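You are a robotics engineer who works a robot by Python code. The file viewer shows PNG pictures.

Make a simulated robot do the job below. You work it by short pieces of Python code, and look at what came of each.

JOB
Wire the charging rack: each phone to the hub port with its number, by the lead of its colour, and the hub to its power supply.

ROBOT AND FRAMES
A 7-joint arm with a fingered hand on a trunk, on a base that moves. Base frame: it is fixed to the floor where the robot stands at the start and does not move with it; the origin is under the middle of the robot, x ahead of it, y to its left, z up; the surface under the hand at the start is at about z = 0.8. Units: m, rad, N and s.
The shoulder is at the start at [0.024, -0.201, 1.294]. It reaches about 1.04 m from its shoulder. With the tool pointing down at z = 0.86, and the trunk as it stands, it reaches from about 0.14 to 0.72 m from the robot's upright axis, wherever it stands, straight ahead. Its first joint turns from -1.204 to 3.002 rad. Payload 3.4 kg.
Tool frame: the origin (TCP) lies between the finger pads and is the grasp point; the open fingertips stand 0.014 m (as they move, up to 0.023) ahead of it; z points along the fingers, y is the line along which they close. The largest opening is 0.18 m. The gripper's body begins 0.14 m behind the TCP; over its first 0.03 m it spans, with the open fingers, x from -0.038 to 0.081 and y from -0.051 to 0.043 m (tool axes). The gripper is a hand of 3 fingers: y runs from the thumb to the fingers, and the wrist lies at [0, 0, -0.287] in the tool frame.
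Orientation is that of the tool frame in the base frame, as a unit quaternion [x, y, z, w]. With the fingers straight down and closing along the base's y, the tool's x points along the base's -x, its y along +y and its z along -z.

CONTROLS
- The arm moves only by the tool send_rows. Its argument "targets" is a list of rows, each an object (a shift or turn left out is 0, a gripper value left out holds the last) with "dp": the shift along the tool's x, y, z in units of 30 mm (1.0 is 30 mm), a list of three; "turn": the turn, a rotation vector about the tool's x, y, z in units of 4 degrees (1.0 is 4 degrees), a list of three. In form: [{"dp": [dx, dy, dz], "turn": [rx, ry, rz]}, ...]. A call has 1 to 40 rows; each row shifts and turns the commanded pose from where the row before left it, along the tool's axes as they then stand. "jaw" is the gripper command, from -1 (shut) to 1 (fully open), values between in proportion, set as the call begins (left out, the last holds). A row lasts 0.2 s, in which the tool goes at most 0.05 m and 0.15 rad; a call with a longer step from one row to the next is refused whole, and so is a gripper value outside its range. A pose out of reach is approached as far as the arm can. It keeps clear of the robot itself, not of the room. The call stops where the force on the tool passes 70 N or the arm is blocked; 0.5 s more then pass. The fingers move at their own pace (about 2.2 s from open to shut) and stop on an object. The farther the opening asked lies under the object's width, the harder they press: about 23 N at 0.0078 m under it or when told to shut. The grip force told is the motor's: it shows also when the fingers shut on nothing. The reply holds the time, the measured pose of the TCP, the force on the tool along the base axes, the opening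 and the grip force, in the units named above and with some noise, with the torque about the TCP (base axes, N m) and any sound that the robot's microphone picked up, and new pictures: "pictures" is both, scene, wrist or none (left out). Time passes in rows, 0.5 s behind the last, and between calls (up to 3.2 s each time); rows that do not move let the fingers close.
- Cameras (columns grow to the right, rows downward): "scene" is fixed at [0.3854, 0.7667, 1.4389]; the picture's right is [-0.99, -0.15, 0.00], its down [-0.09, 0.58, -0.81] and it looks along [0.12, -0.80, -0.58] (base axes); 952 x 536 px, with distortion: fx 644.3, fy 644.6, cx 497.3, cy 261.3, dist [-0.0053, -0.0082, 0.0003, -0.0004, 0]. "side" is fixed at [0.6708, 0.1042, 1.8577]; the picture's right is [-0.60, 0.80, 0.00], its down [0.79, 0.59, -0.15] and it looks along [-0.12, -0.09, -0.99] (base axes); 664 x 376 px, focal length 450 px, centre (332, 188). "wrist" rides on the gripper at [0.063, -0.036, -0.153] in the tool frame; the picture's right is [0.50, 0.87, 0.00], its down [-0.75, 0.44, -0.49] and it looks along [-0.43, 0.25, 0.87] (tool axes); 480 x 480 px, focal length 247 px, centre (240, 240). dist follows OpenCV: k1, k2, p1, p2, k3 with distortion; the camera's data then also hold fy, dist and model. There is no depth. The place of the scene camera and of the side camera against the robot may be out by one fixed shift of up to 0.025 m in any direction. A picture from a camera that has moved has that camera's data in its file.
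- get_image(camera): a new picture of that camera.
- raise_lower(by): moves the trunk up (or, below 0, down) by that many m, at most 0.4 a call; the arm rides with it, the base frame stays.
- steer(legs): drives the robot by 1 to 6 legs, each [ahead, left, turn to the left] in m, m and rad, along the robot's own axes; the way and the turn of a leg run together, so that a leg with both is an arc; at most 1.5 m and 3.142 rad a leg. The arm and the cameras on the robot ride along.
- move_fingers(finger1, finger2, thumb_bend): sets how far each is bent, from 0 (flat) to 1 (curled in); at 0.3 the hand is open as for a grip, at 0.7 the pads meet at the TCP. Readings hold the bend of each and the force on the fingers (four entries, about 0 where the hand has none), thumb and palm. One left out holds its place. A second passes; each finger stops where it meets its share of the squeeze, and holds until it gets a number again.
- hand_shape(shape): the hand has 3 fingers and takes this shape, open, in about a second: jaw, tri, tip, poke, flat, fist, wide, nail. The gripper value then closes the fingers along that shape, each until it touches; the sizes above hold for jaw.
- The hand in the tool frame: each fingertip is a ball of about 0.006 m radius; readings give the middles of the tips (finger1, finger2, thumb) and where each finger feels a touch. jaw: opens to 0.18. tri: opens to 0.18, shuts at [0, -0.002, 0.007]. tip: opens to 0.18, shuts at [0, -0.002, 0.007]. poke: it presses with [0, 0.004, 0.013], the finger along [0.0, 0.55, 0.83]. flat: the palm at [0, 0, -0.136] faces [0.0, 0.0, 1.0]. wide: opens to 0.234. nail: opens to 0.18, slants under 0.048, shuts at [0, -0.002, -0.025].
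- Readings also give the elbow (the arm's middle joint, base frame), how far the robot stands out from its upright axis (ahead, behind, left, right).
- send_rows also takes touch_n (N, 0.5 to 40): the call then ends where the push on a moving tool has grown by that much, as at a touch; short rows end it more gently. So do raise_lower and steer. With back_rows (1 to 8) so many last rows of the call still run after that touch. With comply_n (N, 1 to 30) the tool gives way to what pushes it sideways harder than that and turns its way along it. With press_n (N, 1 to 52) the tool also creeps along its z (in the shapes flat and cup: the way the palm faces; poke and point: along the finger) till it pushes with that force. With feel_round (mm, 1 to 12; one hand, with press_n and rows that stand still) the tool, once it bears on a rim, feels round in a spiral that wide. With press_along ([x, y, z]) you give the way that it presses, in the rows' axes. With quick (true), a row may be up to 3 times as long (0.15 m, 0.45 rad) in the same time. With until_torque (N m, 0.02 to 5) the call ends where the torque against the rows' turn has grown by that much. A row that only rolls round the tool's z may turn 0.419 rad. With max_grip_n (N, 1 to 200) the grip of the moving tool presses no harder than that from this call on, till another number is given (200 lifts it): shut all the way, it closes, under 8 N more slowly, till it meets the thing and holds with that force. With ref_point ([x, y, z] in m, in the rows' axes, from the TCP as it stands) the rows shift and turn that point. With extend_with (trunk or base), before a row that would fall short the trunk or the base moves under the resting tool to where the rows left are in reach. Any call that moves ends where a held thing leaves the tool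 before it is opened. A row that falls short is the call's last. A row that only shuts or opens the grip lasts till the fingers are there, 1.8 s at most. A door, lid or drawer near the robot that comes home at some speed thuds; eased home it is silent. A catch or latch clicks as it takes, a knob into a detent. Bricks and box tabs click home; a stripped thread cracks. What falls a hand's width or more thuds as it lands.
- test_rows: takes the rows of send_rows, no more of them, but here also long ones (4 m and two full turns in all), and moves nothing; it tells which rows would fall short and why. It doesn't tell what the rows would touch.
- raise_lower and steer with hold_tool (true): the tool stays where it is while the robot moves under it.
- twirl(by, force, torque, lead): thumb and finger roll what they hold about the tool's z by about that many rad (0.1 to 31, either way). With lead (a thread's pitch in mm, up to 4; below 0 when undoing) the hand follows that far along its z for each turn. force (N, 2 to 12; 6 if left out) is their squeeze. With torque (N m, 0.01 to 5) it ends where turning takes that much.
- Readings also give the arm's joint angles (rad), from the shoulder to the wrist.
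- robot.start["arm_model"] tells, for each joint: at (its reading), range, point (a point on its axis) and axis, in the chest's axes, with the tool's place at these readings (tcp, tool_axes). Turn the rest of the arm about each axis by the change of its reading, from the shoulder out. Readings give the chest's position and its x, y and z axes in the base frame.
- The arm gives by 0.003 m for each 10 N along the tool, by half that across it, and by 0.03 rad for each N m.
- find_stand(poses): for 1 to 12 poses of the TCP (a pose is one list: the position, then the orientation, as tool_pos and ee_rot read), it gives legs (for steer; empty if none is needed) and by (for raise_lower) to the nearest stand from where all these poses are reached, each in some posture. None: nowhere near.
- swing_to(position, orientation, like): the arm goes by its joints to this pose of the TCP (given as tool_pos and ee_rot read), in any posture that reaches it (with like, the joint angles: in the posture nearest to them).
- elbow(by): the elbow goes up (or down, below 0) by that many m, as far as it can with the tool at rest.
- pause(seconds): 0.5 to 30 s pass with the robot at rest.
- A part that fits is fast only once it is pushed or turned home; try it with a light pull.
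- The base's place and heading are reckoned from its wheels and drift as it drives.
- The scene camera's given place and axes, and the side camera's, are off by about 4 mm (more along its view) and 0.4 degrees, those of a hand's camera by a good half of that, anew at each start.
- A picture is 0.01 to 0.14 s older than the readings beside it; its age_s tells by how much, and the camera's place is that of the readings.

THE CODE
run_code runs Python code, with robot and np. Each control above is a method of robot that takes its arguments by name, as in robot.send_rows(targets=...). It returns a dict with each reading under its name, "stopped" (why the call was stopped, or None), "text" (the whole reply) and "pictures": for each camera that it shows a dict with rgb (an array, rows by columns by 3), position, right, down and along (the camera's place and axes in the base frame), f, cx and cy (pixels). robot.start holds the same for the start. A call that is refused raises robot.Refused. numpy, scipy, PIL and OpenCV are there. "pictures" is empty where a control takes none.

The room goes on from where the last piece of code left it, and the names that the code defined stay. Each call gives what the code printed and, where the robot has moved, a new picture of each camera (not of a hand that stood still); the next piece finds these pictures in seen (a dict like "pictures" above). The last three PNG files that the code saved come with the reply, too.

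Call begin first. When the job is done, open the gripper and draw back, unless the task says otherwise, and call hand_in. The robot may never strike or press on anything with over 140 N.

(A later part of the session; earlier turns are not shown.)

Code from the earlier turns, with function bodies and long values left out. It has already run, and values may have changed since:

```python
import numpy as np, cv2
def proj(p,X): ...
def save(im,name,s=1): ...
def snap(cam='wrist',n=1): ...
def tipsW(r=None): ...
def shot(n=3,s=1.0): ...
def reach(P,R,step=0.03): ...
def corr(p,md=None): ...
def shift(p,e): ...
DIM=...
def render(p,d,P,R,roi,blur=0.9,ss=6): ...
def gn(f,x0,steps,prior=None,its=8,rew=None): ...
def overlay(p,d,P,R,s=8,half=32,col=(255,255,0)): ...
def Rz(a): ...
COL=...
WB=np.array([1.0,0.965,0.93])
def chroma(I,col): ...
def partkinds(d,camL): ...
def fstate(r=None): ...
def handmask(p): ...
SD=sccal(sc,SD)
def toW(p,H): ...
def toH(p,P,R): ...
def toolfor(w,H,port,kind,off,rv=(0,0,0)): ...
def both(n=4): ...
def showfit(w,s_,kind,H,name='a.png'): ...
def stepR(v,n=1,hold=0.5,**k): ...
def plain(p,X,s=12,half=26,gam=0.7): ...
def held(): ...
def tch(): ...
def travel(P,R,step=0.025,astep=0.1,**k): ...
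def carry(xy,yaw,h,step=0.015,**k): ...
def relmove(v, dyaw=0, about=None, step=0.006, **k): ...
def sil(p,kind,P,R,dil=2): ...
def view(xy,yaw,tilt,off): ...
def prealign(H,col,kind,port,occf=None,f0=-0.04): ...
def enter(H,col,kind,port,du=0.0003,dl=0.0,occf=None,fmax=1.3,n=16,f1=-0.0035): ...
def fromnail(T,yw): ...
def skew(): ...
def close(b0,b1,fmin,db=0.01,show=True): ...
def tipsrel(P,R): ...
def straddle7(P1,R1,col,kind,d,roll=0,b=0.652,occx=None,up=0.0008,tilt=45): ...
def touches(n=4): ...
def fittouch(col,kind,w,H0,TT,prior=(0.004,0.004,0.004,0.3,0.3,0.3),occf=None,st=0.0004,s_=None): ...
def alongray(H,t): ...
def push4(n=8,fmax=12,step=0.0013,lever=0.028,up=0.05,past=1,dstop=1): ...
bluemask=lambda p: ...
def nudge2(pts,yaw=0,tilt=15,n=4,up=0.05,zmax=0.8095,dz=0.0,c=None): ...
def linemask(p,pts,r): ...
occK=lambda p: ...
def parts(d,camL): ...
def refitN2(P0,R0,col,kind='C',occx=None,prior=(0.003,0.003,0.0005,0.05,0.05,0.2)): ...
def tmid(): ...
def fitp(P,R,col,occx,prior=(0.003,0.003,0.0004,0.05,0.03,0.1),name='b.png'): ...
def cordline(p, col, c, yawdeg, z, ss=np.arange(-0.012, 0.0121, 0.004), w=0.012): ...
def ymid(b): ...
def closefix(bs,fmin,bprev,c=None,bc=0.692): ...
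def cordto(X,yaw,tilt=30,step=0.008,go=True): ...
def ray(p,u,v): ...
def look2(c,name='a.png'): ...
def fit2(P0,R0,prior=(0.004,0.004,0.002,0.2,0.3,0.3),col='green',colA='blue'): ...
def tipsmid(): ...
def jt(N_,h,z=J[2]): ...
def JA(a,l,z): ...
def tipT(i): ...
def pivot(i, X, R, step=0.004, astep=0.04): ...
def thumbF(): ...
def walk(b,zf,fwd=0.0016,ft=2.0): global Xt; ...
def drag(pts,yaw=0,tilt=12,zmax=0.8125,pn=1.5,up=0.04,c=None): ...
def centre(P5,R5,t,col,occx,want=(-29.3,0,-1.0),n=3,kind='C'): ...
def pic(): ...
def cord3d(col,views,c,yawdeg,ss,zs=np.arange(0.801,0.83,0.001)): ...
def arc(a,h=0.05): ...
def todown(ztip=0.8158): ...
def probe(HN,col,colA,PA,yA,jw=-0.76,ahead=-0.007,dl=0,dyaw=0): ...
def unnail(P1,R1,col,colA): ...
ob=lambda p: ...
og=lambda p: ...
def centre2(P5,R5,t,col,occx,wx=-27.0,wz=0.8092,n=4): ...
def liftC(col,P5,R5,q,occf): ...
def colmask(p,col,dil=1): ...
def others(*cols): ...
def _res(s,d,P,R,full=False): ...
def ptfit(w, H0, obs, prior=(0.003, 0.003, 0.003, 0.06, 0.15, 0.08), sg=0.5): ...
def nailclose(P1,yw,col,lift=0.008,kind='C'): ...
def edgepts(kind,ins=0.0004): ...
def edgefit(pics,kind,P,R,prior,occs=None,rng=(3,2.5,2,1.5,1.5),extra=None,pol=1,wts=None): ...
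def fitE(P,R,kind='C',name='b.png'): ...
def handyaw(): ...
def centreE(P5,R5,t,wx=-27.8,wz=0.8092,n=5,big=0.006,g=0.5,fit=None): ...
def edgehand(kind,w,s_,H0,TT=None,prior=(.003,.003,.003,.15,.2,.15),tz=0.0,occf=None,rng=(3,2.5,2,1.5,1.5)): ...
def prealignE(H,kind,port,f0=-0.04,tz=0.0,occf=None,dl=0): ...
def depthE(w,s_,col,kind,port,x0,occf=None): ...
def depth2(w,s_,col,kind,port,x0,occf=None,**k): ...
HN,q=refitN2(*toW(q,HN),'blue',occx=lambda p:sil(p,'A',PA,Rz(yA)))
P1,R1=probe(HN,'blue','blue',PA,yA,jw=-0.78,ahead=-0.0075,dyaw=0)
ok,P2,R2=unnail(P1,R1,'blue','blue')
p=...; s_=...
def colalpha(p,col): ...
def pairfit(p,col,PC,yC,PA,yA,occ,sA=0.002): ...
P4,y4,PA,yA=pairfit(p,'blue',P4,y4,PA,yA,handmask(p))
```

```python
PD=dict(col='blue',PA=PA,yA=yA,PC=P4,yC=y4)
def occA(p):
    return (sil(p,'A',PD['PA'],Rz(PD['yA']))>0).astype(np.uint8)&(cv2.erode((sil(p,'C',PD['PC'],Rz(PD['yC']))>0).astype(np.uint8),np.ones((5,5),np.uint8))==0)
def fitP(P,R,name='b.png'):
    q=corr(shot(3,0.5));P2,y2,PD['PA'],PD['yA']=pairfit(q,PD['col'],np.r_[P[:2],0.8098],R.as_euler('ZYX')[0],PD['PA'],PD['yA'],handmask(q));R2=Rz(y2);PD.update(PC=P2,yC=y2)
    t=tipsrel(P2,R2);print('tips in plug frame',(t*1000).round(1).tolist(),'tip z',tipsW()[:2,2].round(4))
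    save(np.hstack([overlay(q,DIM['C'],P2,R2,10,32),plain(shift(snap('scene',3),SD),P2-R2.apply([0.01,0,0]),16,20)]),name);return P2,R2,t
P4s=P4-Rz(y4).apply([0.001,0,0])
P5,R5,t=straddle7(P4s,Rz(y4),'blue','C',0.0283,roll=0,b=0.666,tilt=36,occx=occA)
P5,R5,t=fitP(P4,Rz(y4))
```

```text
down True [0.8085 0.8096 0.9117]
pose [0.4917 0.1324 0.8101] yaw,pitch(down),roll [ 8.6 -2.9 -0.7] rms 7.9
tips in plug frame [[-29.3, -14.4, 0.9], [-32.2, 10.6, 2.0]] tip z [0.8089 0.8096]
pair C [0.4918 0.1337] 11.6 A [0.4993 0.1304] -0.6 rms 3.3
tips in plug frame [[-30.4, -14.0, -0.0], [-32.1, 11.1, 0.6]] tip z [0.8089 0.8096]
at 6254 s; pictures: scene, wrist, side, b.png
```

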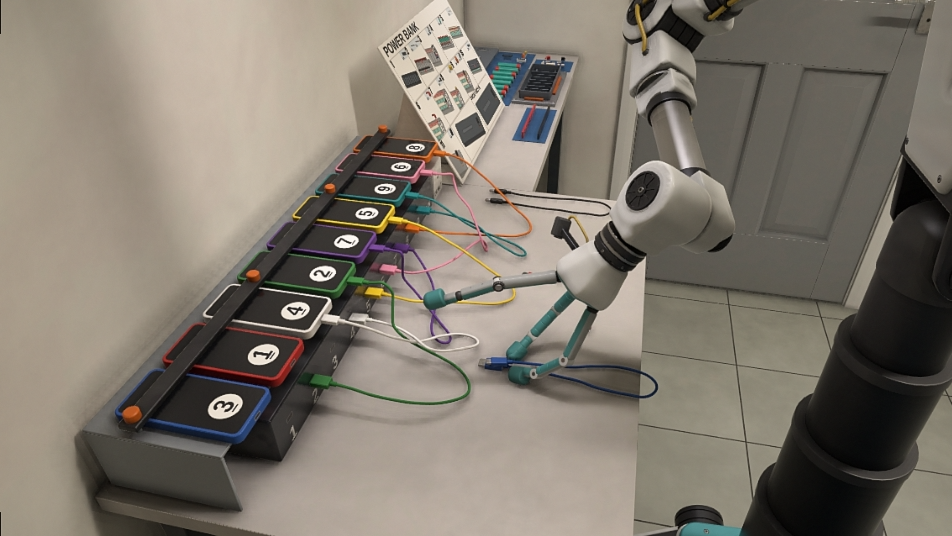

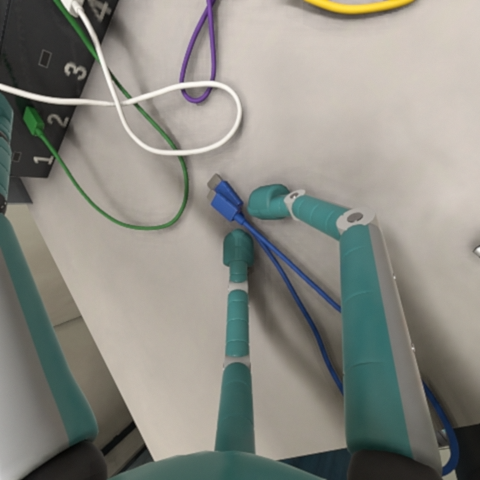

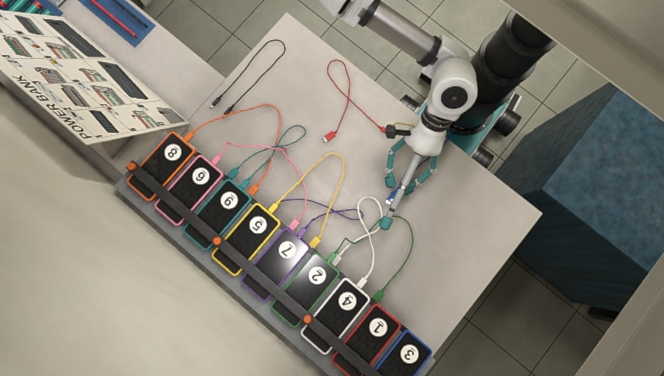

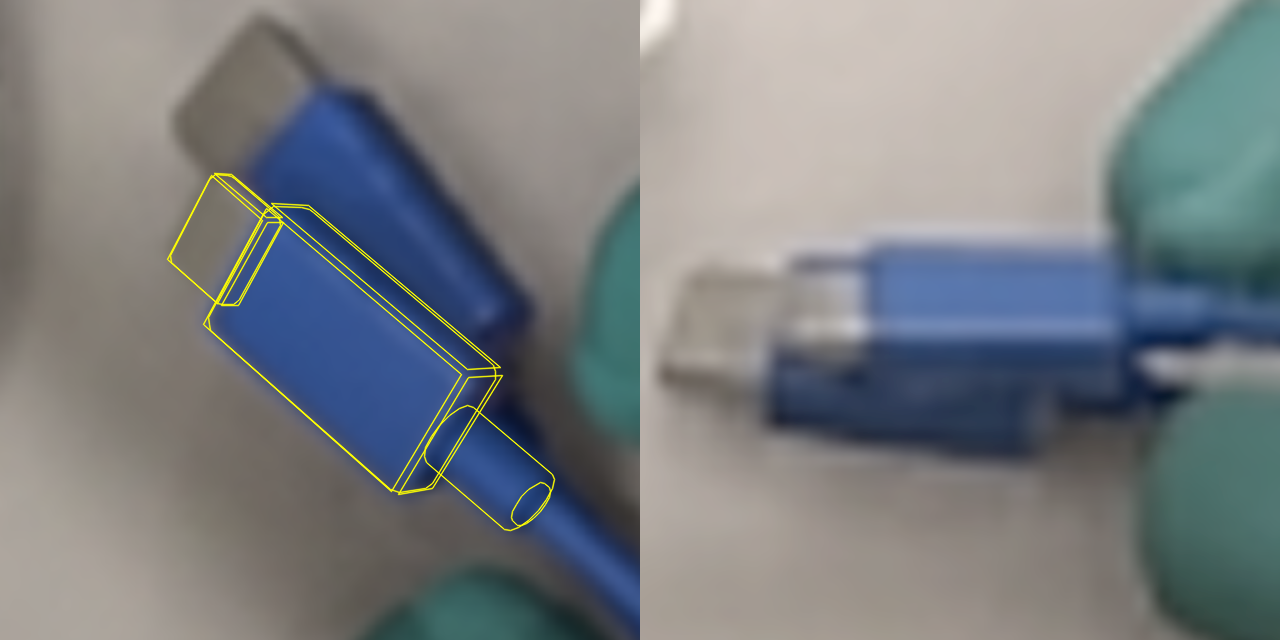

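```python
P5,R5,t=centreE(P5,R5,t,wx=-27.8,wz=0.8092,n=6,g=0.5,fit=fitP)
```

```text
pair C [0.4918 0.1338] 12.0 A [0.4995 0.1302] -0.5 rms 3.2
tips in plug frame [[-30.5, -13.8, -0.7], [-31.2, 11.3, -1.6]] tip z [0.8083 0.8073]
pair C [0.4917 0.1333] 12.1 A [0.4994 0.1298] -0.5 rms 3.1
tips in plug frame [[-28.1, -12.6, -1.2], [-28.7, 12.5, -2.1]] tip z [0.8078 0.8068]
pair C [0.4914 0.1334] 11.8 A [0.4991 0.1297] -0.6 rms 3.4
tips in plug frame [[-27.0, -12.9, 0.8], [-26.5, 13.6, 0.1]] tip z [0.8097 0.809 ]
pair C [0.491  0.1331] 12.0 A [0.4985 0.1294] -1.0 rms 3.0
tips in plug frame [[-25.9, -12.2, -0.9], [-25.3, 14.3, -1.6]] tip z [0.808  0.8073]
pair C [0.4912 0.1329] 12.1 A [0.4989 0.1293] -0.7 rms 3.1
tips in plug frame [[-27.4, -12.9, 1.8], [-26.8, 13.6, 1.1]] tip z [0.8108 0.81  ]
pair C [0.4912 0.1329] 12.1 A [0.4989 0.1293] -0.6 rms 3.0
tips in plug frame [[-27.7, -13.0, 1.8], [-27.1, 13.5, 1.1]] tip z [0.8108 0.81  ]
at 6264 s; pictures: scene, wrist, side, b.png
```

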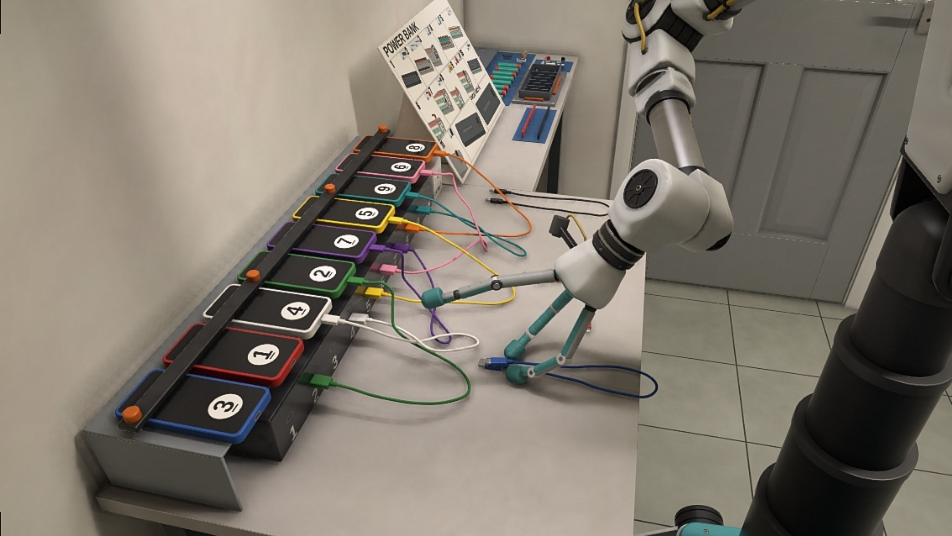

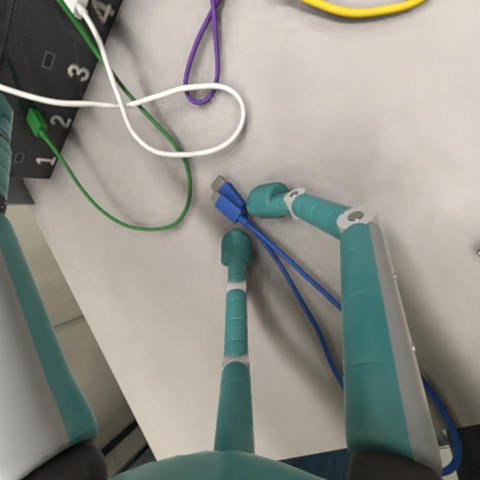

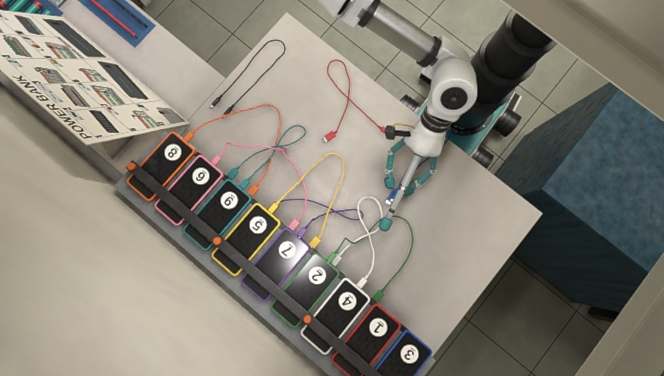

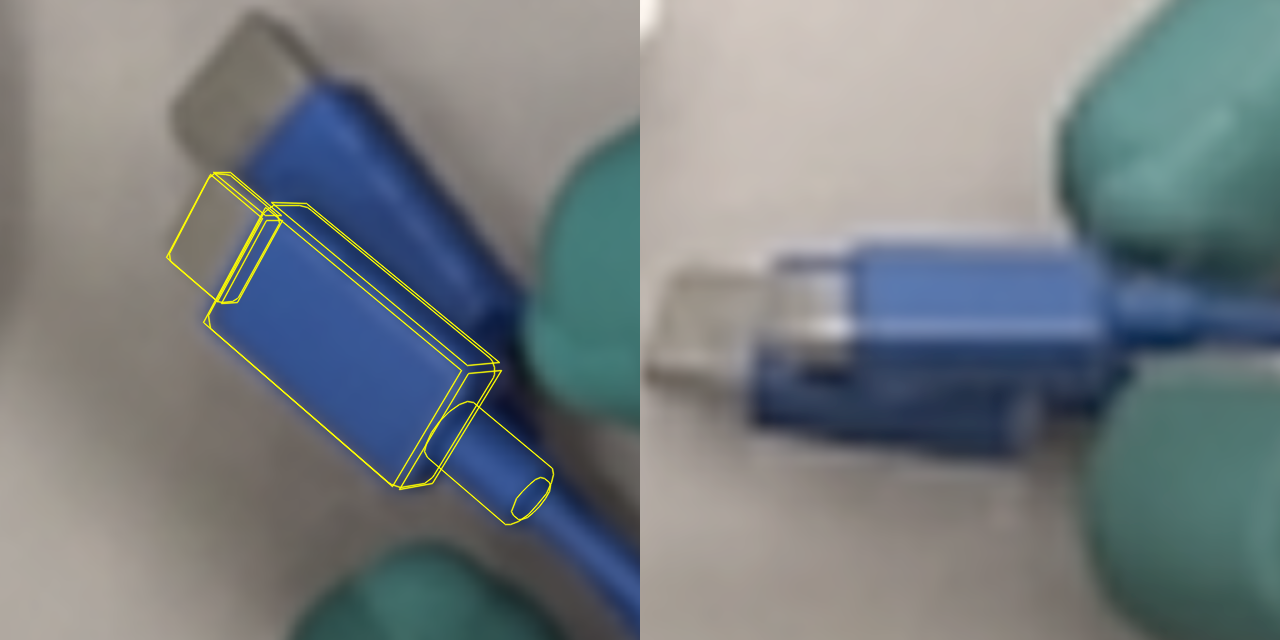

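```python
for k in range(4):
    z=tipsW()[:2,2].mean()
    if 0.8084<z<0.8099: break
    stepR([0,0,np.clip(0.8092-z,-0.0004,0.0004)],hold=0.5);print(tipsW()[:2,2].round(4))
P5,R5,t=fitP(P5,R5);z=tipsW()[:2,2].mean()
if 0.8083<z<0.8101 and abs(t[:,0].mean()+0.0276)<0.0011 and abs(t[:,1].mean())<0.0012:
    ok=close(0.678,0.705,3.2,db=0.008);tch()
    q=corr(shot(3,0.5));s_=shift(snap('scene',4),SD)
    save(np.hstack([plain(q,P5-R5.apply([0.015,0,0]),10,32),plain(s_,P5-R5.apply([0.015,0,0]),16,20)]),'b.png')
```

```text
[0.8098 0.809 ]
pair C [0.4906 0.1325] 11.8 A [0.498  0.1292] -0.3 rms 3.0
tips in plug frame [[-27.9, -12.5, 0.9], [-27.5, 14.0, 0.2]] tip z [0.8099 0.8091]
0.678 [[11.7, 6.4, 7.6], [-11.4, 7.3, 8.2]] [0.0, 0.0] [0.67, 0.67] [0.8109 0.8099]
0.686 [[9.7, 5.7, 6.7], [-9.5, 6.5, 7.9]] [0.1, 0.0] [0.68, 0.68] [0.812  0.8106]
0.694 [[7.0, 4.1, 7.2], [-7.6, 3.3, 7.1]] [2.2, 2.2] [0.69, 0.69] [0.8124 0.813 ]
0.702 [[7.0, 2.6, 8.4], [-6.9, 3.0, 7.7]] [5.3, 5.3] [0.69, 0.69] [0.8124 0.8128]
   touch [[3.0, 2.6, 8.1], [-3.0, 2.9, 7.6]] below centre [-0.3 -0.2] tip z [0.8124 0.8128]
at 6271 s; pictures: scene, wrist, side, b.png
```

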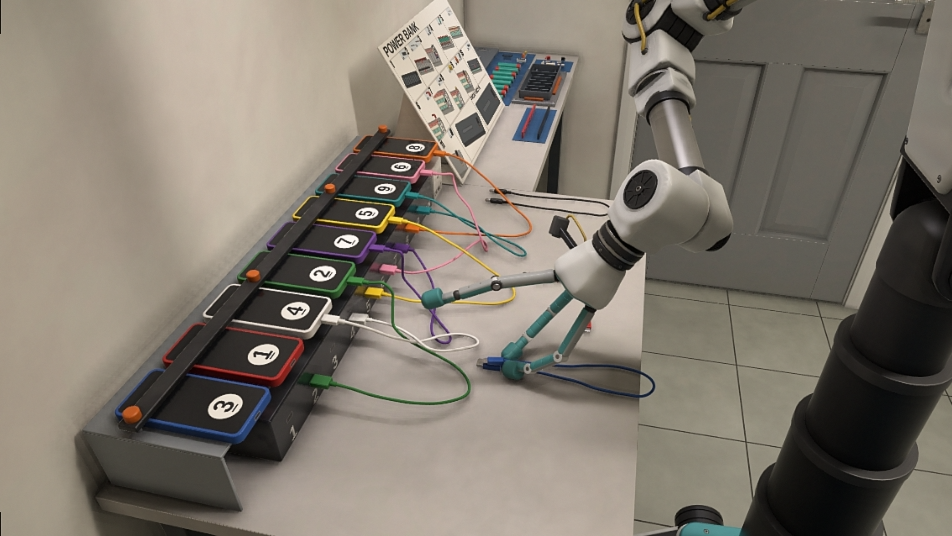

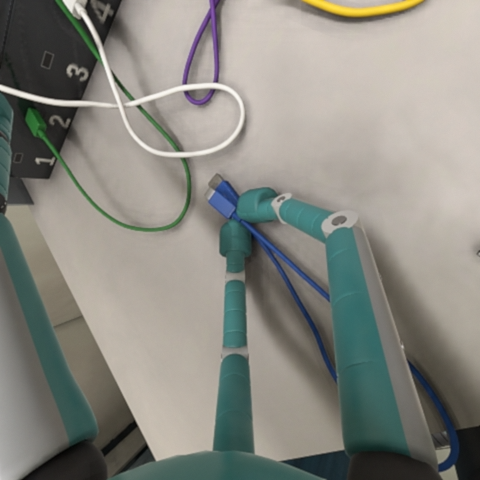

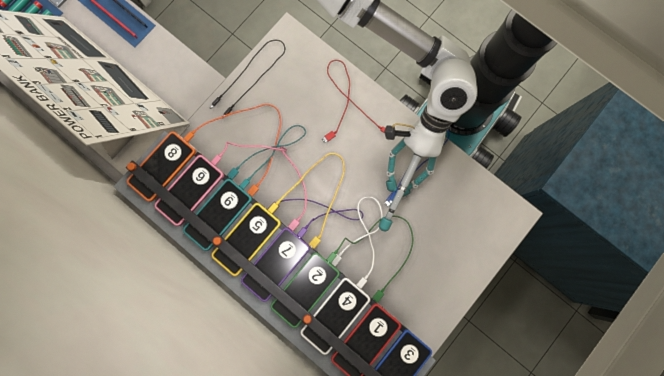

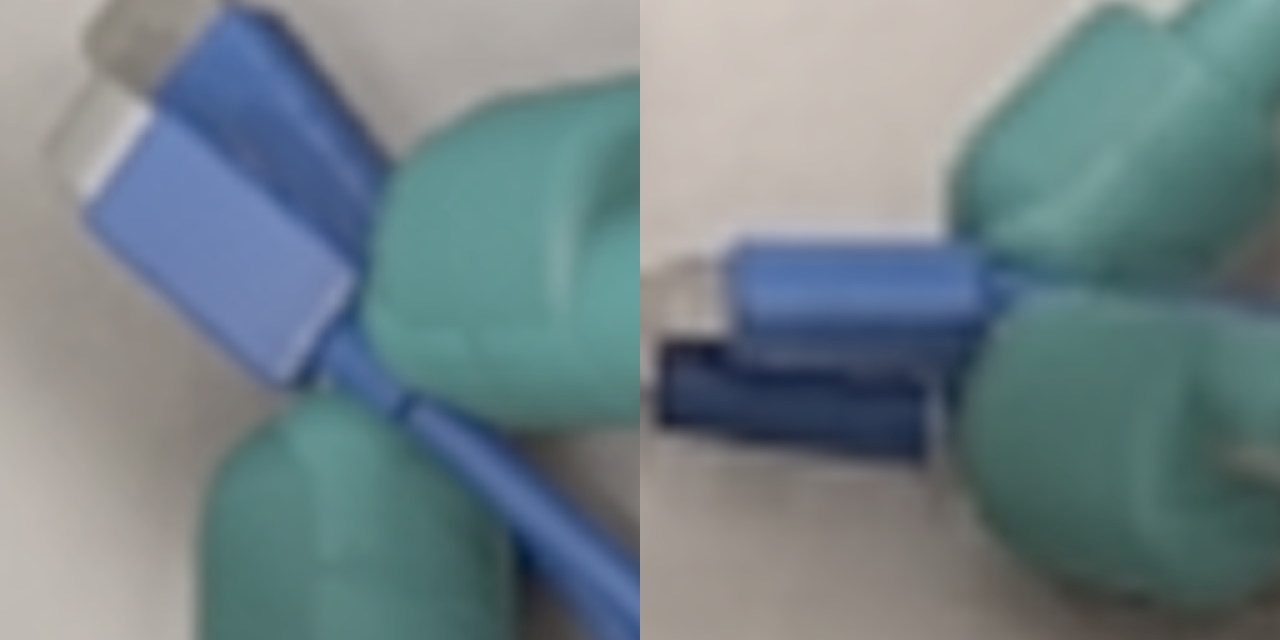

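```python
u=(q['position']-P5);u/=np.linalg.norm(u)
H0=toH(q,P5+u*0.003+R5.apply([0.004,0,0]),Rz(R5.as_euler('ZYX')[0]))
relmove([0,0,0.008],step=0.002);relmove([0,0,0.02],step=0.004);fstate();ims=[]
for xy,yw,h in [([0.485,0.14],12,0.12),([0.51,0.23],15,0.17),([0.56,0.30],10,0.14)]:
    carry(xy,yw,h,step=0.008);ims.append(snap('scene',1)['rgb'][200:520,300:700])
save(np.hstack(ims),'a.png')
w,s_=both();TT=touches(3)
H=fittouch('blue','C',w,H0,TT,prior=(.003,.003,.003,.15,.2,.15),s_=s_,st=0.0008)
P,R=toW(w,H);print(P,R.as_euler('ZYX',degrees=True));showfit(w,s_,'C',H,'b.png');tch()
```

```text
tips [[7.0, 2.6, 8.4], [-6.9, 3.0, 7.7], [0.1, -137.6, -14.2]] f 5.3 5.3 0.0 g 5.1 w 0.1278 F [0.2, -0.4, -0.3] z 0.8473
at [0.485 0.14 ] 12 0.12 F [0.9, -0.2, -0.3] ff [5.3, 5.3]
at [0.51 0.23] 15 0.17 F [0.7, 1.0, -1.3] ff [5.3, 5.3]
at [0.56 0.3 ] 10 0.14 F [0.7, -0.3, -0.5] ff [5.3, 5.2]
reg ['pred'] shift mm [-0.2  0.1 -0.2] res px 0.00
d [1.7 0.9 1.8] [10.4 -9.   0.9] +- [0.09 0.11 0.15] [1.3 0.7 0.4] rms 5.22 touch [[-26.7, -5.2, 1.3], [-26.7, 0.6, 0.6]]
[0.5717 0.3022 0.9509] [10.5354 -9.4341 10.4216]
   touch [[3.4, 2.9, 8.0], [-3.2, 2.9, 7.9]] below centre [-0.1  0.1] tip z [0.9466 0.9469]
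at 6287 s; pictures: scene, wrist, side, a.png, b.png
```

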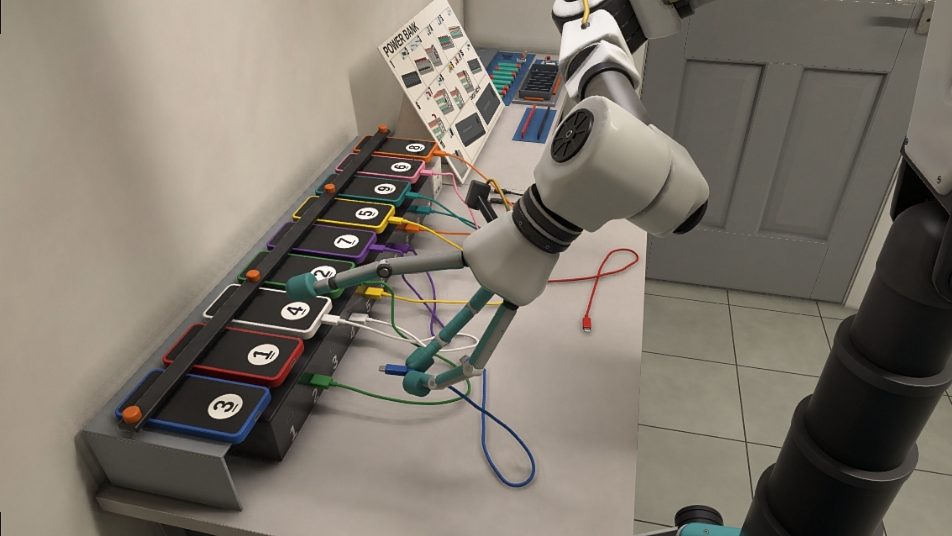

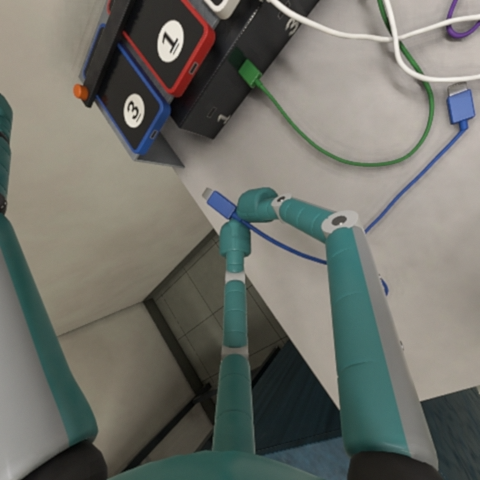

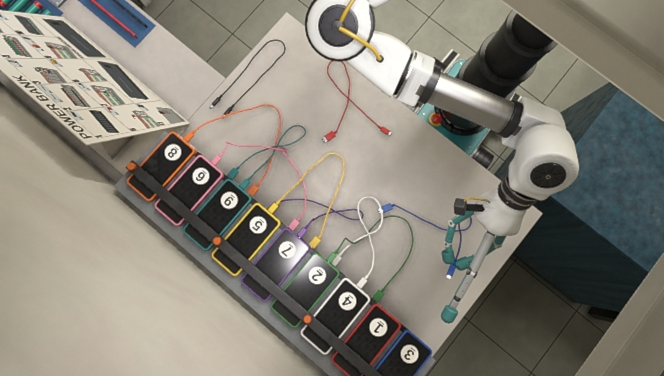

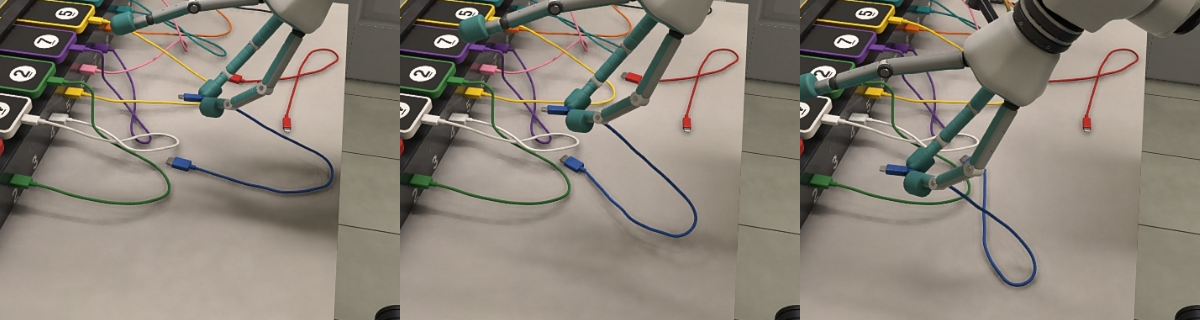

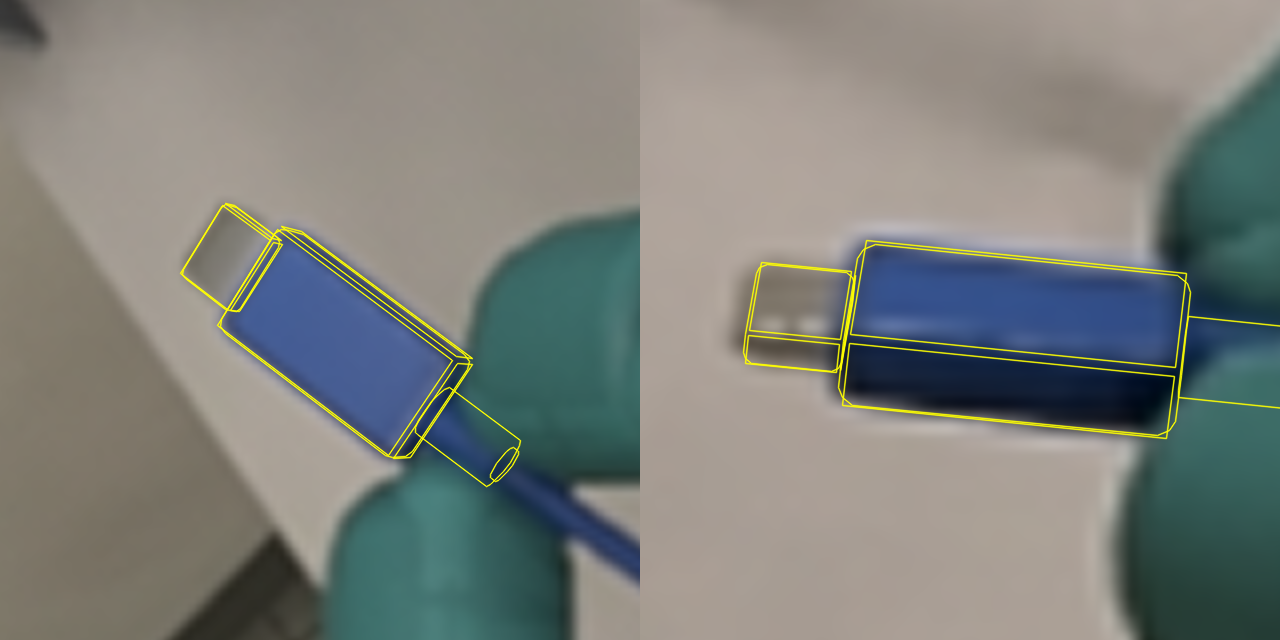

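```python
w=corr(shot(1,0.5));print(reach(*toolfor(w,H,'pblue','C',[0.006,0,0])))
travel(*toolfor(w,H,'pblue','C',[-0.075,-0.01,0.02]),step=0.008,astep=0.04);held()
H,w=prealign(H,'blue','C','pblue');tch()
```

```text
(True, 'every row is in reach')
q [1.14, -0.18, -1.72, 1.23, 0.71, -1.55, -1.58] elbow [0.38, 0.06, 1.22]
reg ['h1', 'pblue', 'Lblue', 'pred', 'Lred'] shift mm [-0.1  0.2 -0.1] res px 0.06
in hand: d(f,l,u) mm [-0.6 -0.2  0.4] roll,pitch,yaw [ 0.3 -0.2 -0.7] +- [0.12 0.12 0.2 ] [1.4 0.9 0.5] rms 5.6
nose to pblue (f,l,u) mm [-38.45   1.03   3.6 ] roll,pitch,yaw [ 0.2 -0.3 -0.7]
aligned [-13.28   0.13  -0.45]
reg ['pblue', 'Lblue', 'pred', 'Lred'] shift mm [ 0.8  1.3 -1.1] res px 0.10
in hand: d(f,l,u) mm [ 0.  -0.1  0.1] roll,pitch,yaw [0.9 0.5 0. ] +- [0.11 0.11 0.22] [1.4 0.9 0.5] rms 5.0
nose to pblue (f,l,u) mm [-13.32   0.07  -0.4 ] roll,pitch,yaw [ 0.6  0.6 -0.2]
   touch [[3.0, 3.0, 7.8], [-2.7, 3.1, 8.3]] below centre [ 0.4 -0.3] tip z [0.8988 0.8966]
at 6299 s; pictures: scene, wrist, side, b.png
```

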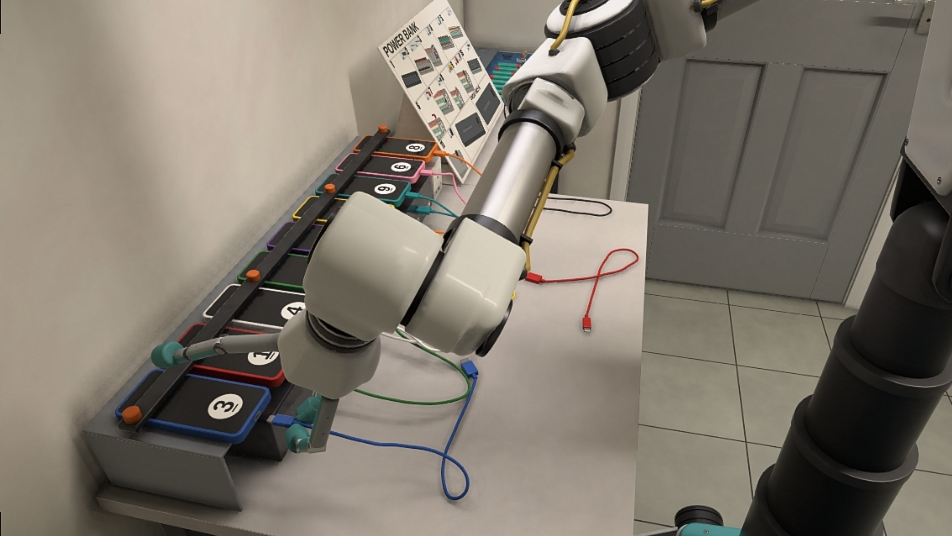

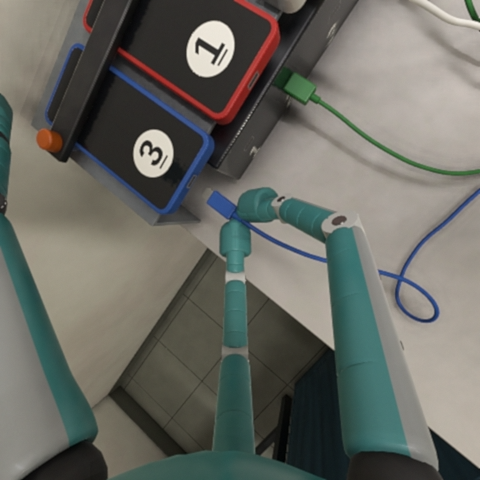

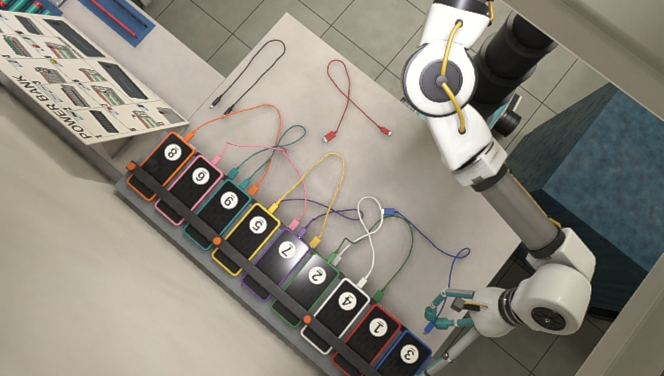

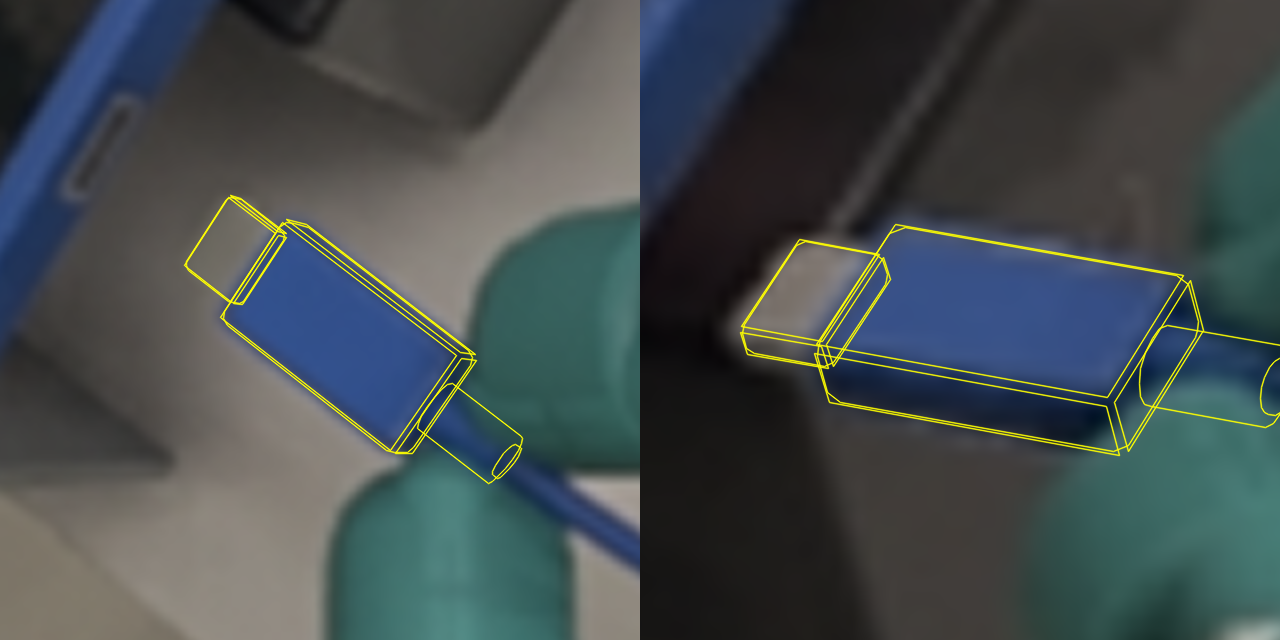

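```python
r=enter(H,'blue','C','pblue',du=0.0006,dl=0,fmax=0.9)
```

```text
aligned [-2.77 -0.82  0.45]
   [-2.8 -0.1  0.2] [ 0.1 -0.2 -0.3]
   [-1.7 -0.4  1. ] [-0.4 -0.4 -0.1]
   [-1.2 -0.1  0.7] [-0.6 -0.2 -0.1]
   [-0.   0.7  0.7] [-1.4 -0.1 -0.3]
hand [0.1 0.7 0.6] depth -0.8 side -0.1 pitch 1 yaw -1 rms 5 F [-1.4 -0.1 -0.1] ff [5.4, 5.3]
at 6311 s; pictures: scene, wrist, side, a.png
```

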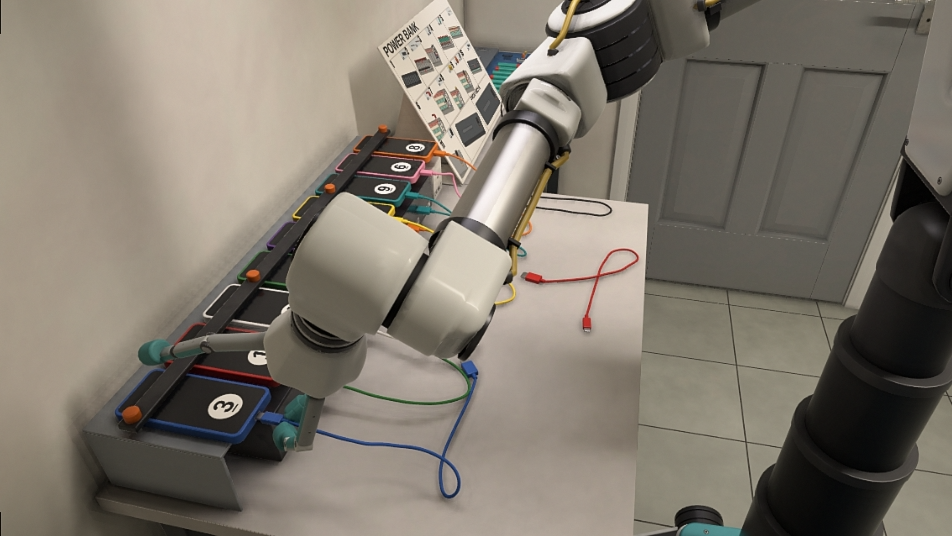

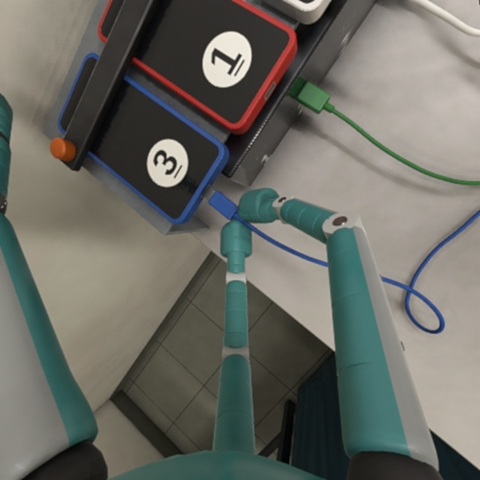

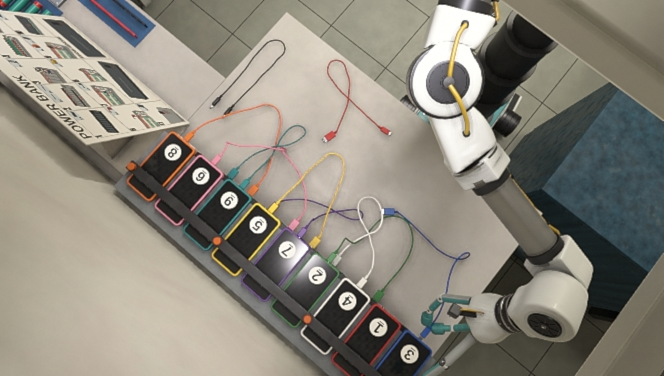

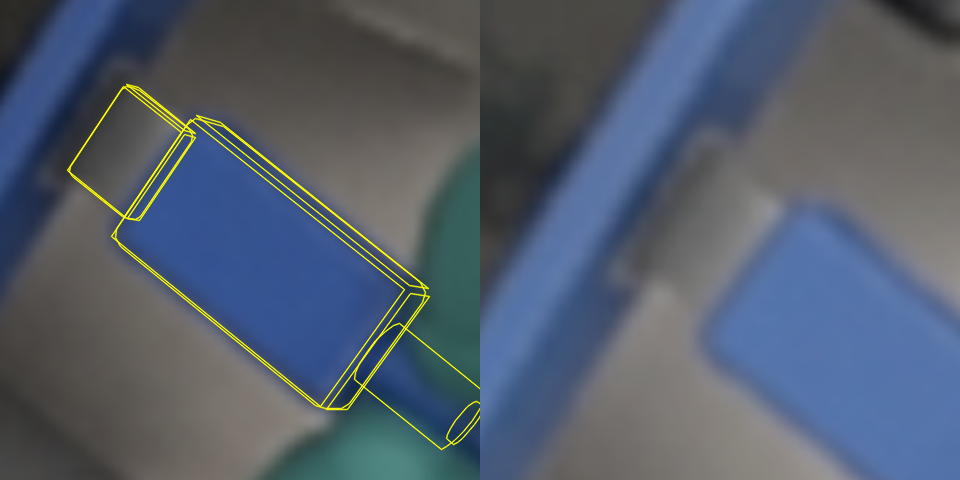

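```python
push4(n=5,fmax=4.5,step=0.0012,up=0)
```

```text
balls [-32.9   1.3   1.4] depth -0.6 side -0.2 pitch 0 yaw -1 F [-2.1 -0.4 -0. ] [5.4, 5.2]
balls [-33.9   0.3   1.4] depth -0.2 side -0.2 pitch 0 yaw -0 F [-2.3 -0.1 -0.5] [5.6, 5.5]
balls [-30.6   0.5   1.4] depth 0.2 side -0.1 pitch -1 yaw -2 F [-3.5 -0.1 -0.2] [5.8, 5.6]
balls [-30.8  -0.1   1.5] depth 0.4 side -0.2 pitch -1 yaw -1 F [-4.3 -0.  -0.2] [6.0, 5.9]
balls [-28.3   0.2   3.6] depth 1.4 side -0.1 pitch 5 yaw -0 F [-4.9  0.  -0.1] [5.2, 5.0]
tips [[7.6, 2.8, 7.1], [-7.3, 3.0, 7.9], [0.1, -137.6, -14.2]] f 5.2 5.0 0.1 g 5.6 w 0.1271 F [-4.85, 0.4, -0.02] z 0.9077
at 6317 s; pictures: scene, wrist, side, a.png
```

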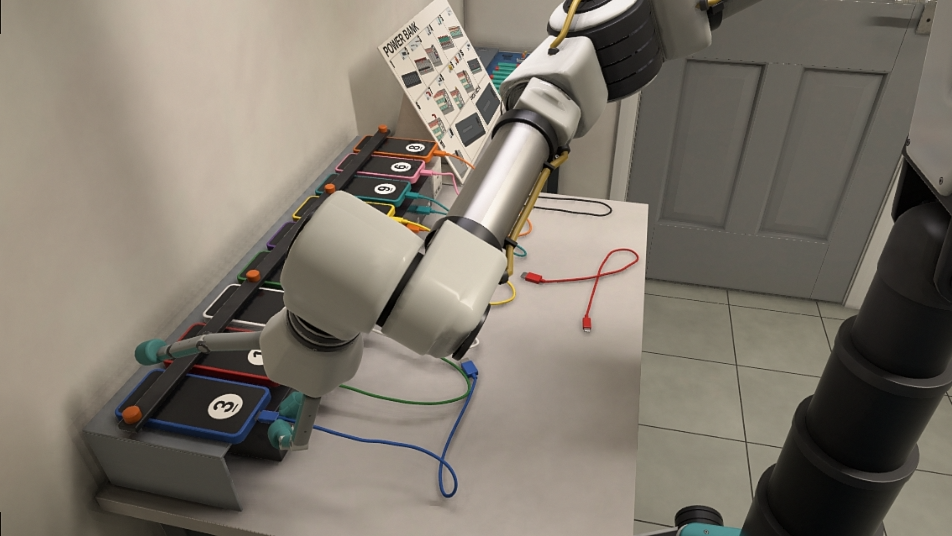

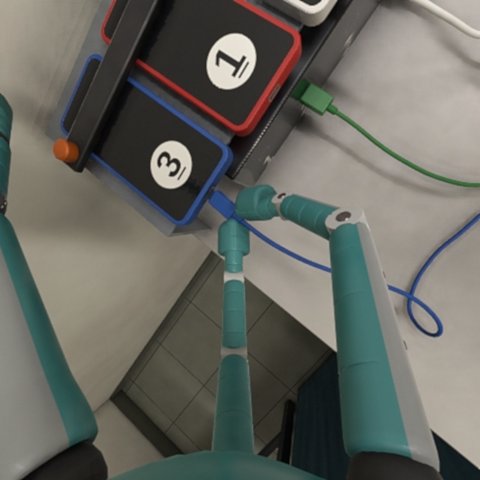

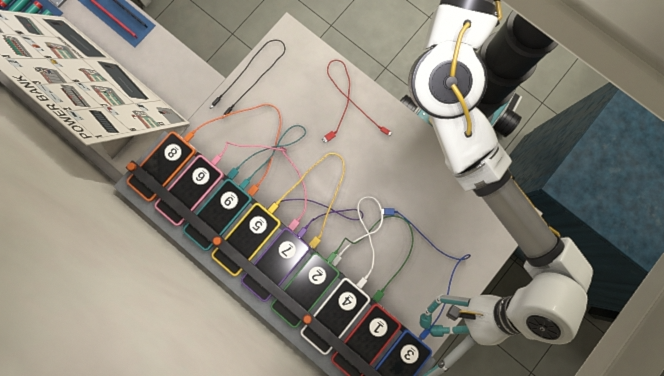

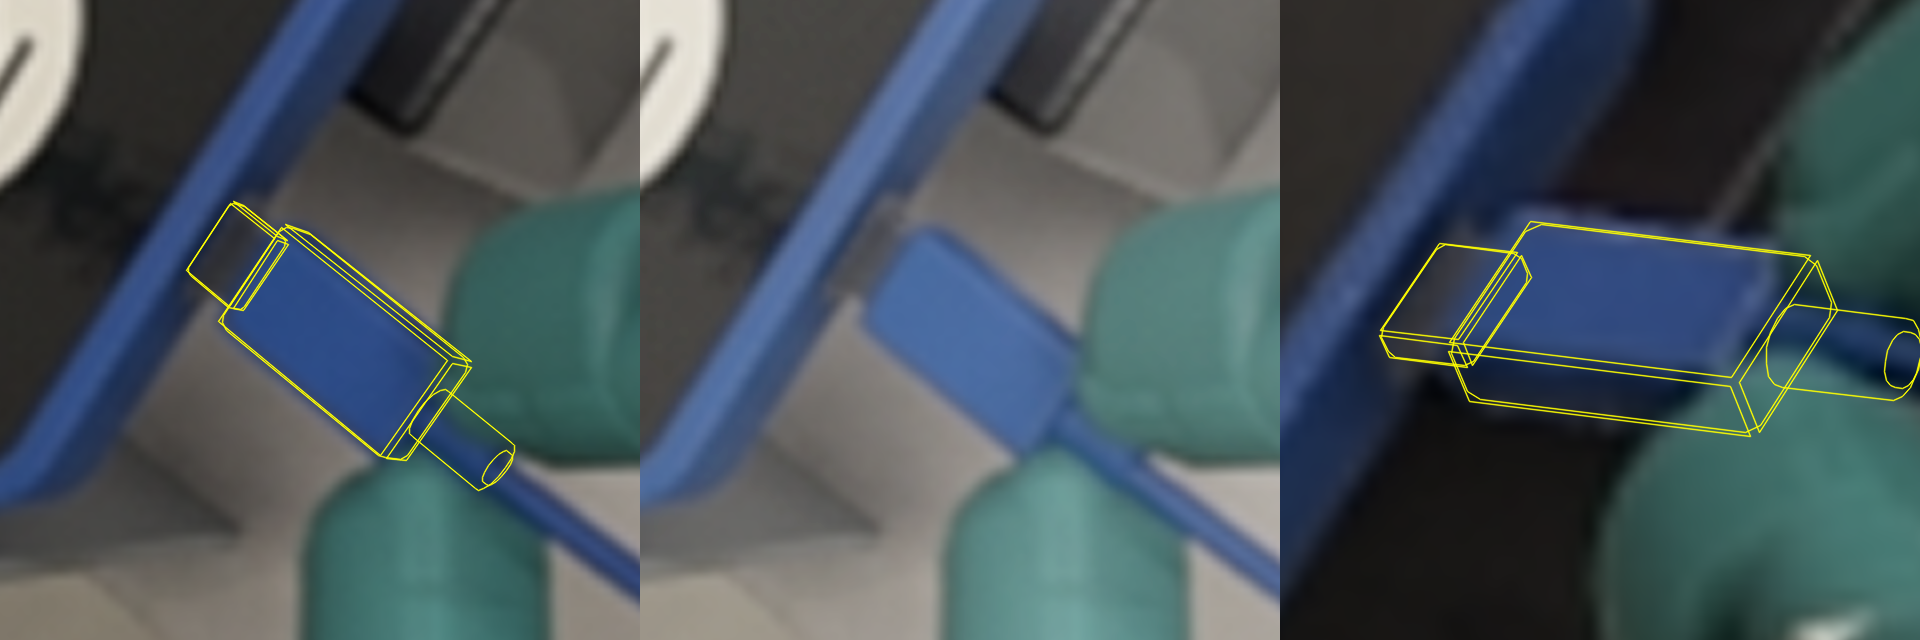

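```python
push4(n=7,fmax=10,step=0.0013,up=0.05)
```

```text
balls [-26.9   2.1   4.7] depth 2.2 side -0.2 pitch 5 yaw -2 F [-9.3 -0.2  0.1] [8.0, 7.2]
balls [-28.1   1.9   2.9] depth 2.5 side -0.1 pitch 2 yaw -1 F [-10.5   0.   -0. ] [8.7, 8.0]
tips [[7.0, 1.7, 6.3], [-7.5, 0.8, 6.8], [0.1, -137.6, -14.2]] f 8.7 8.0 0.1 g 8.2 w 0.1263 F [-10.43, 0.72, 0.09] z 0.9054
at 6320 s; pictures: scene, wrist, side, a.png
```

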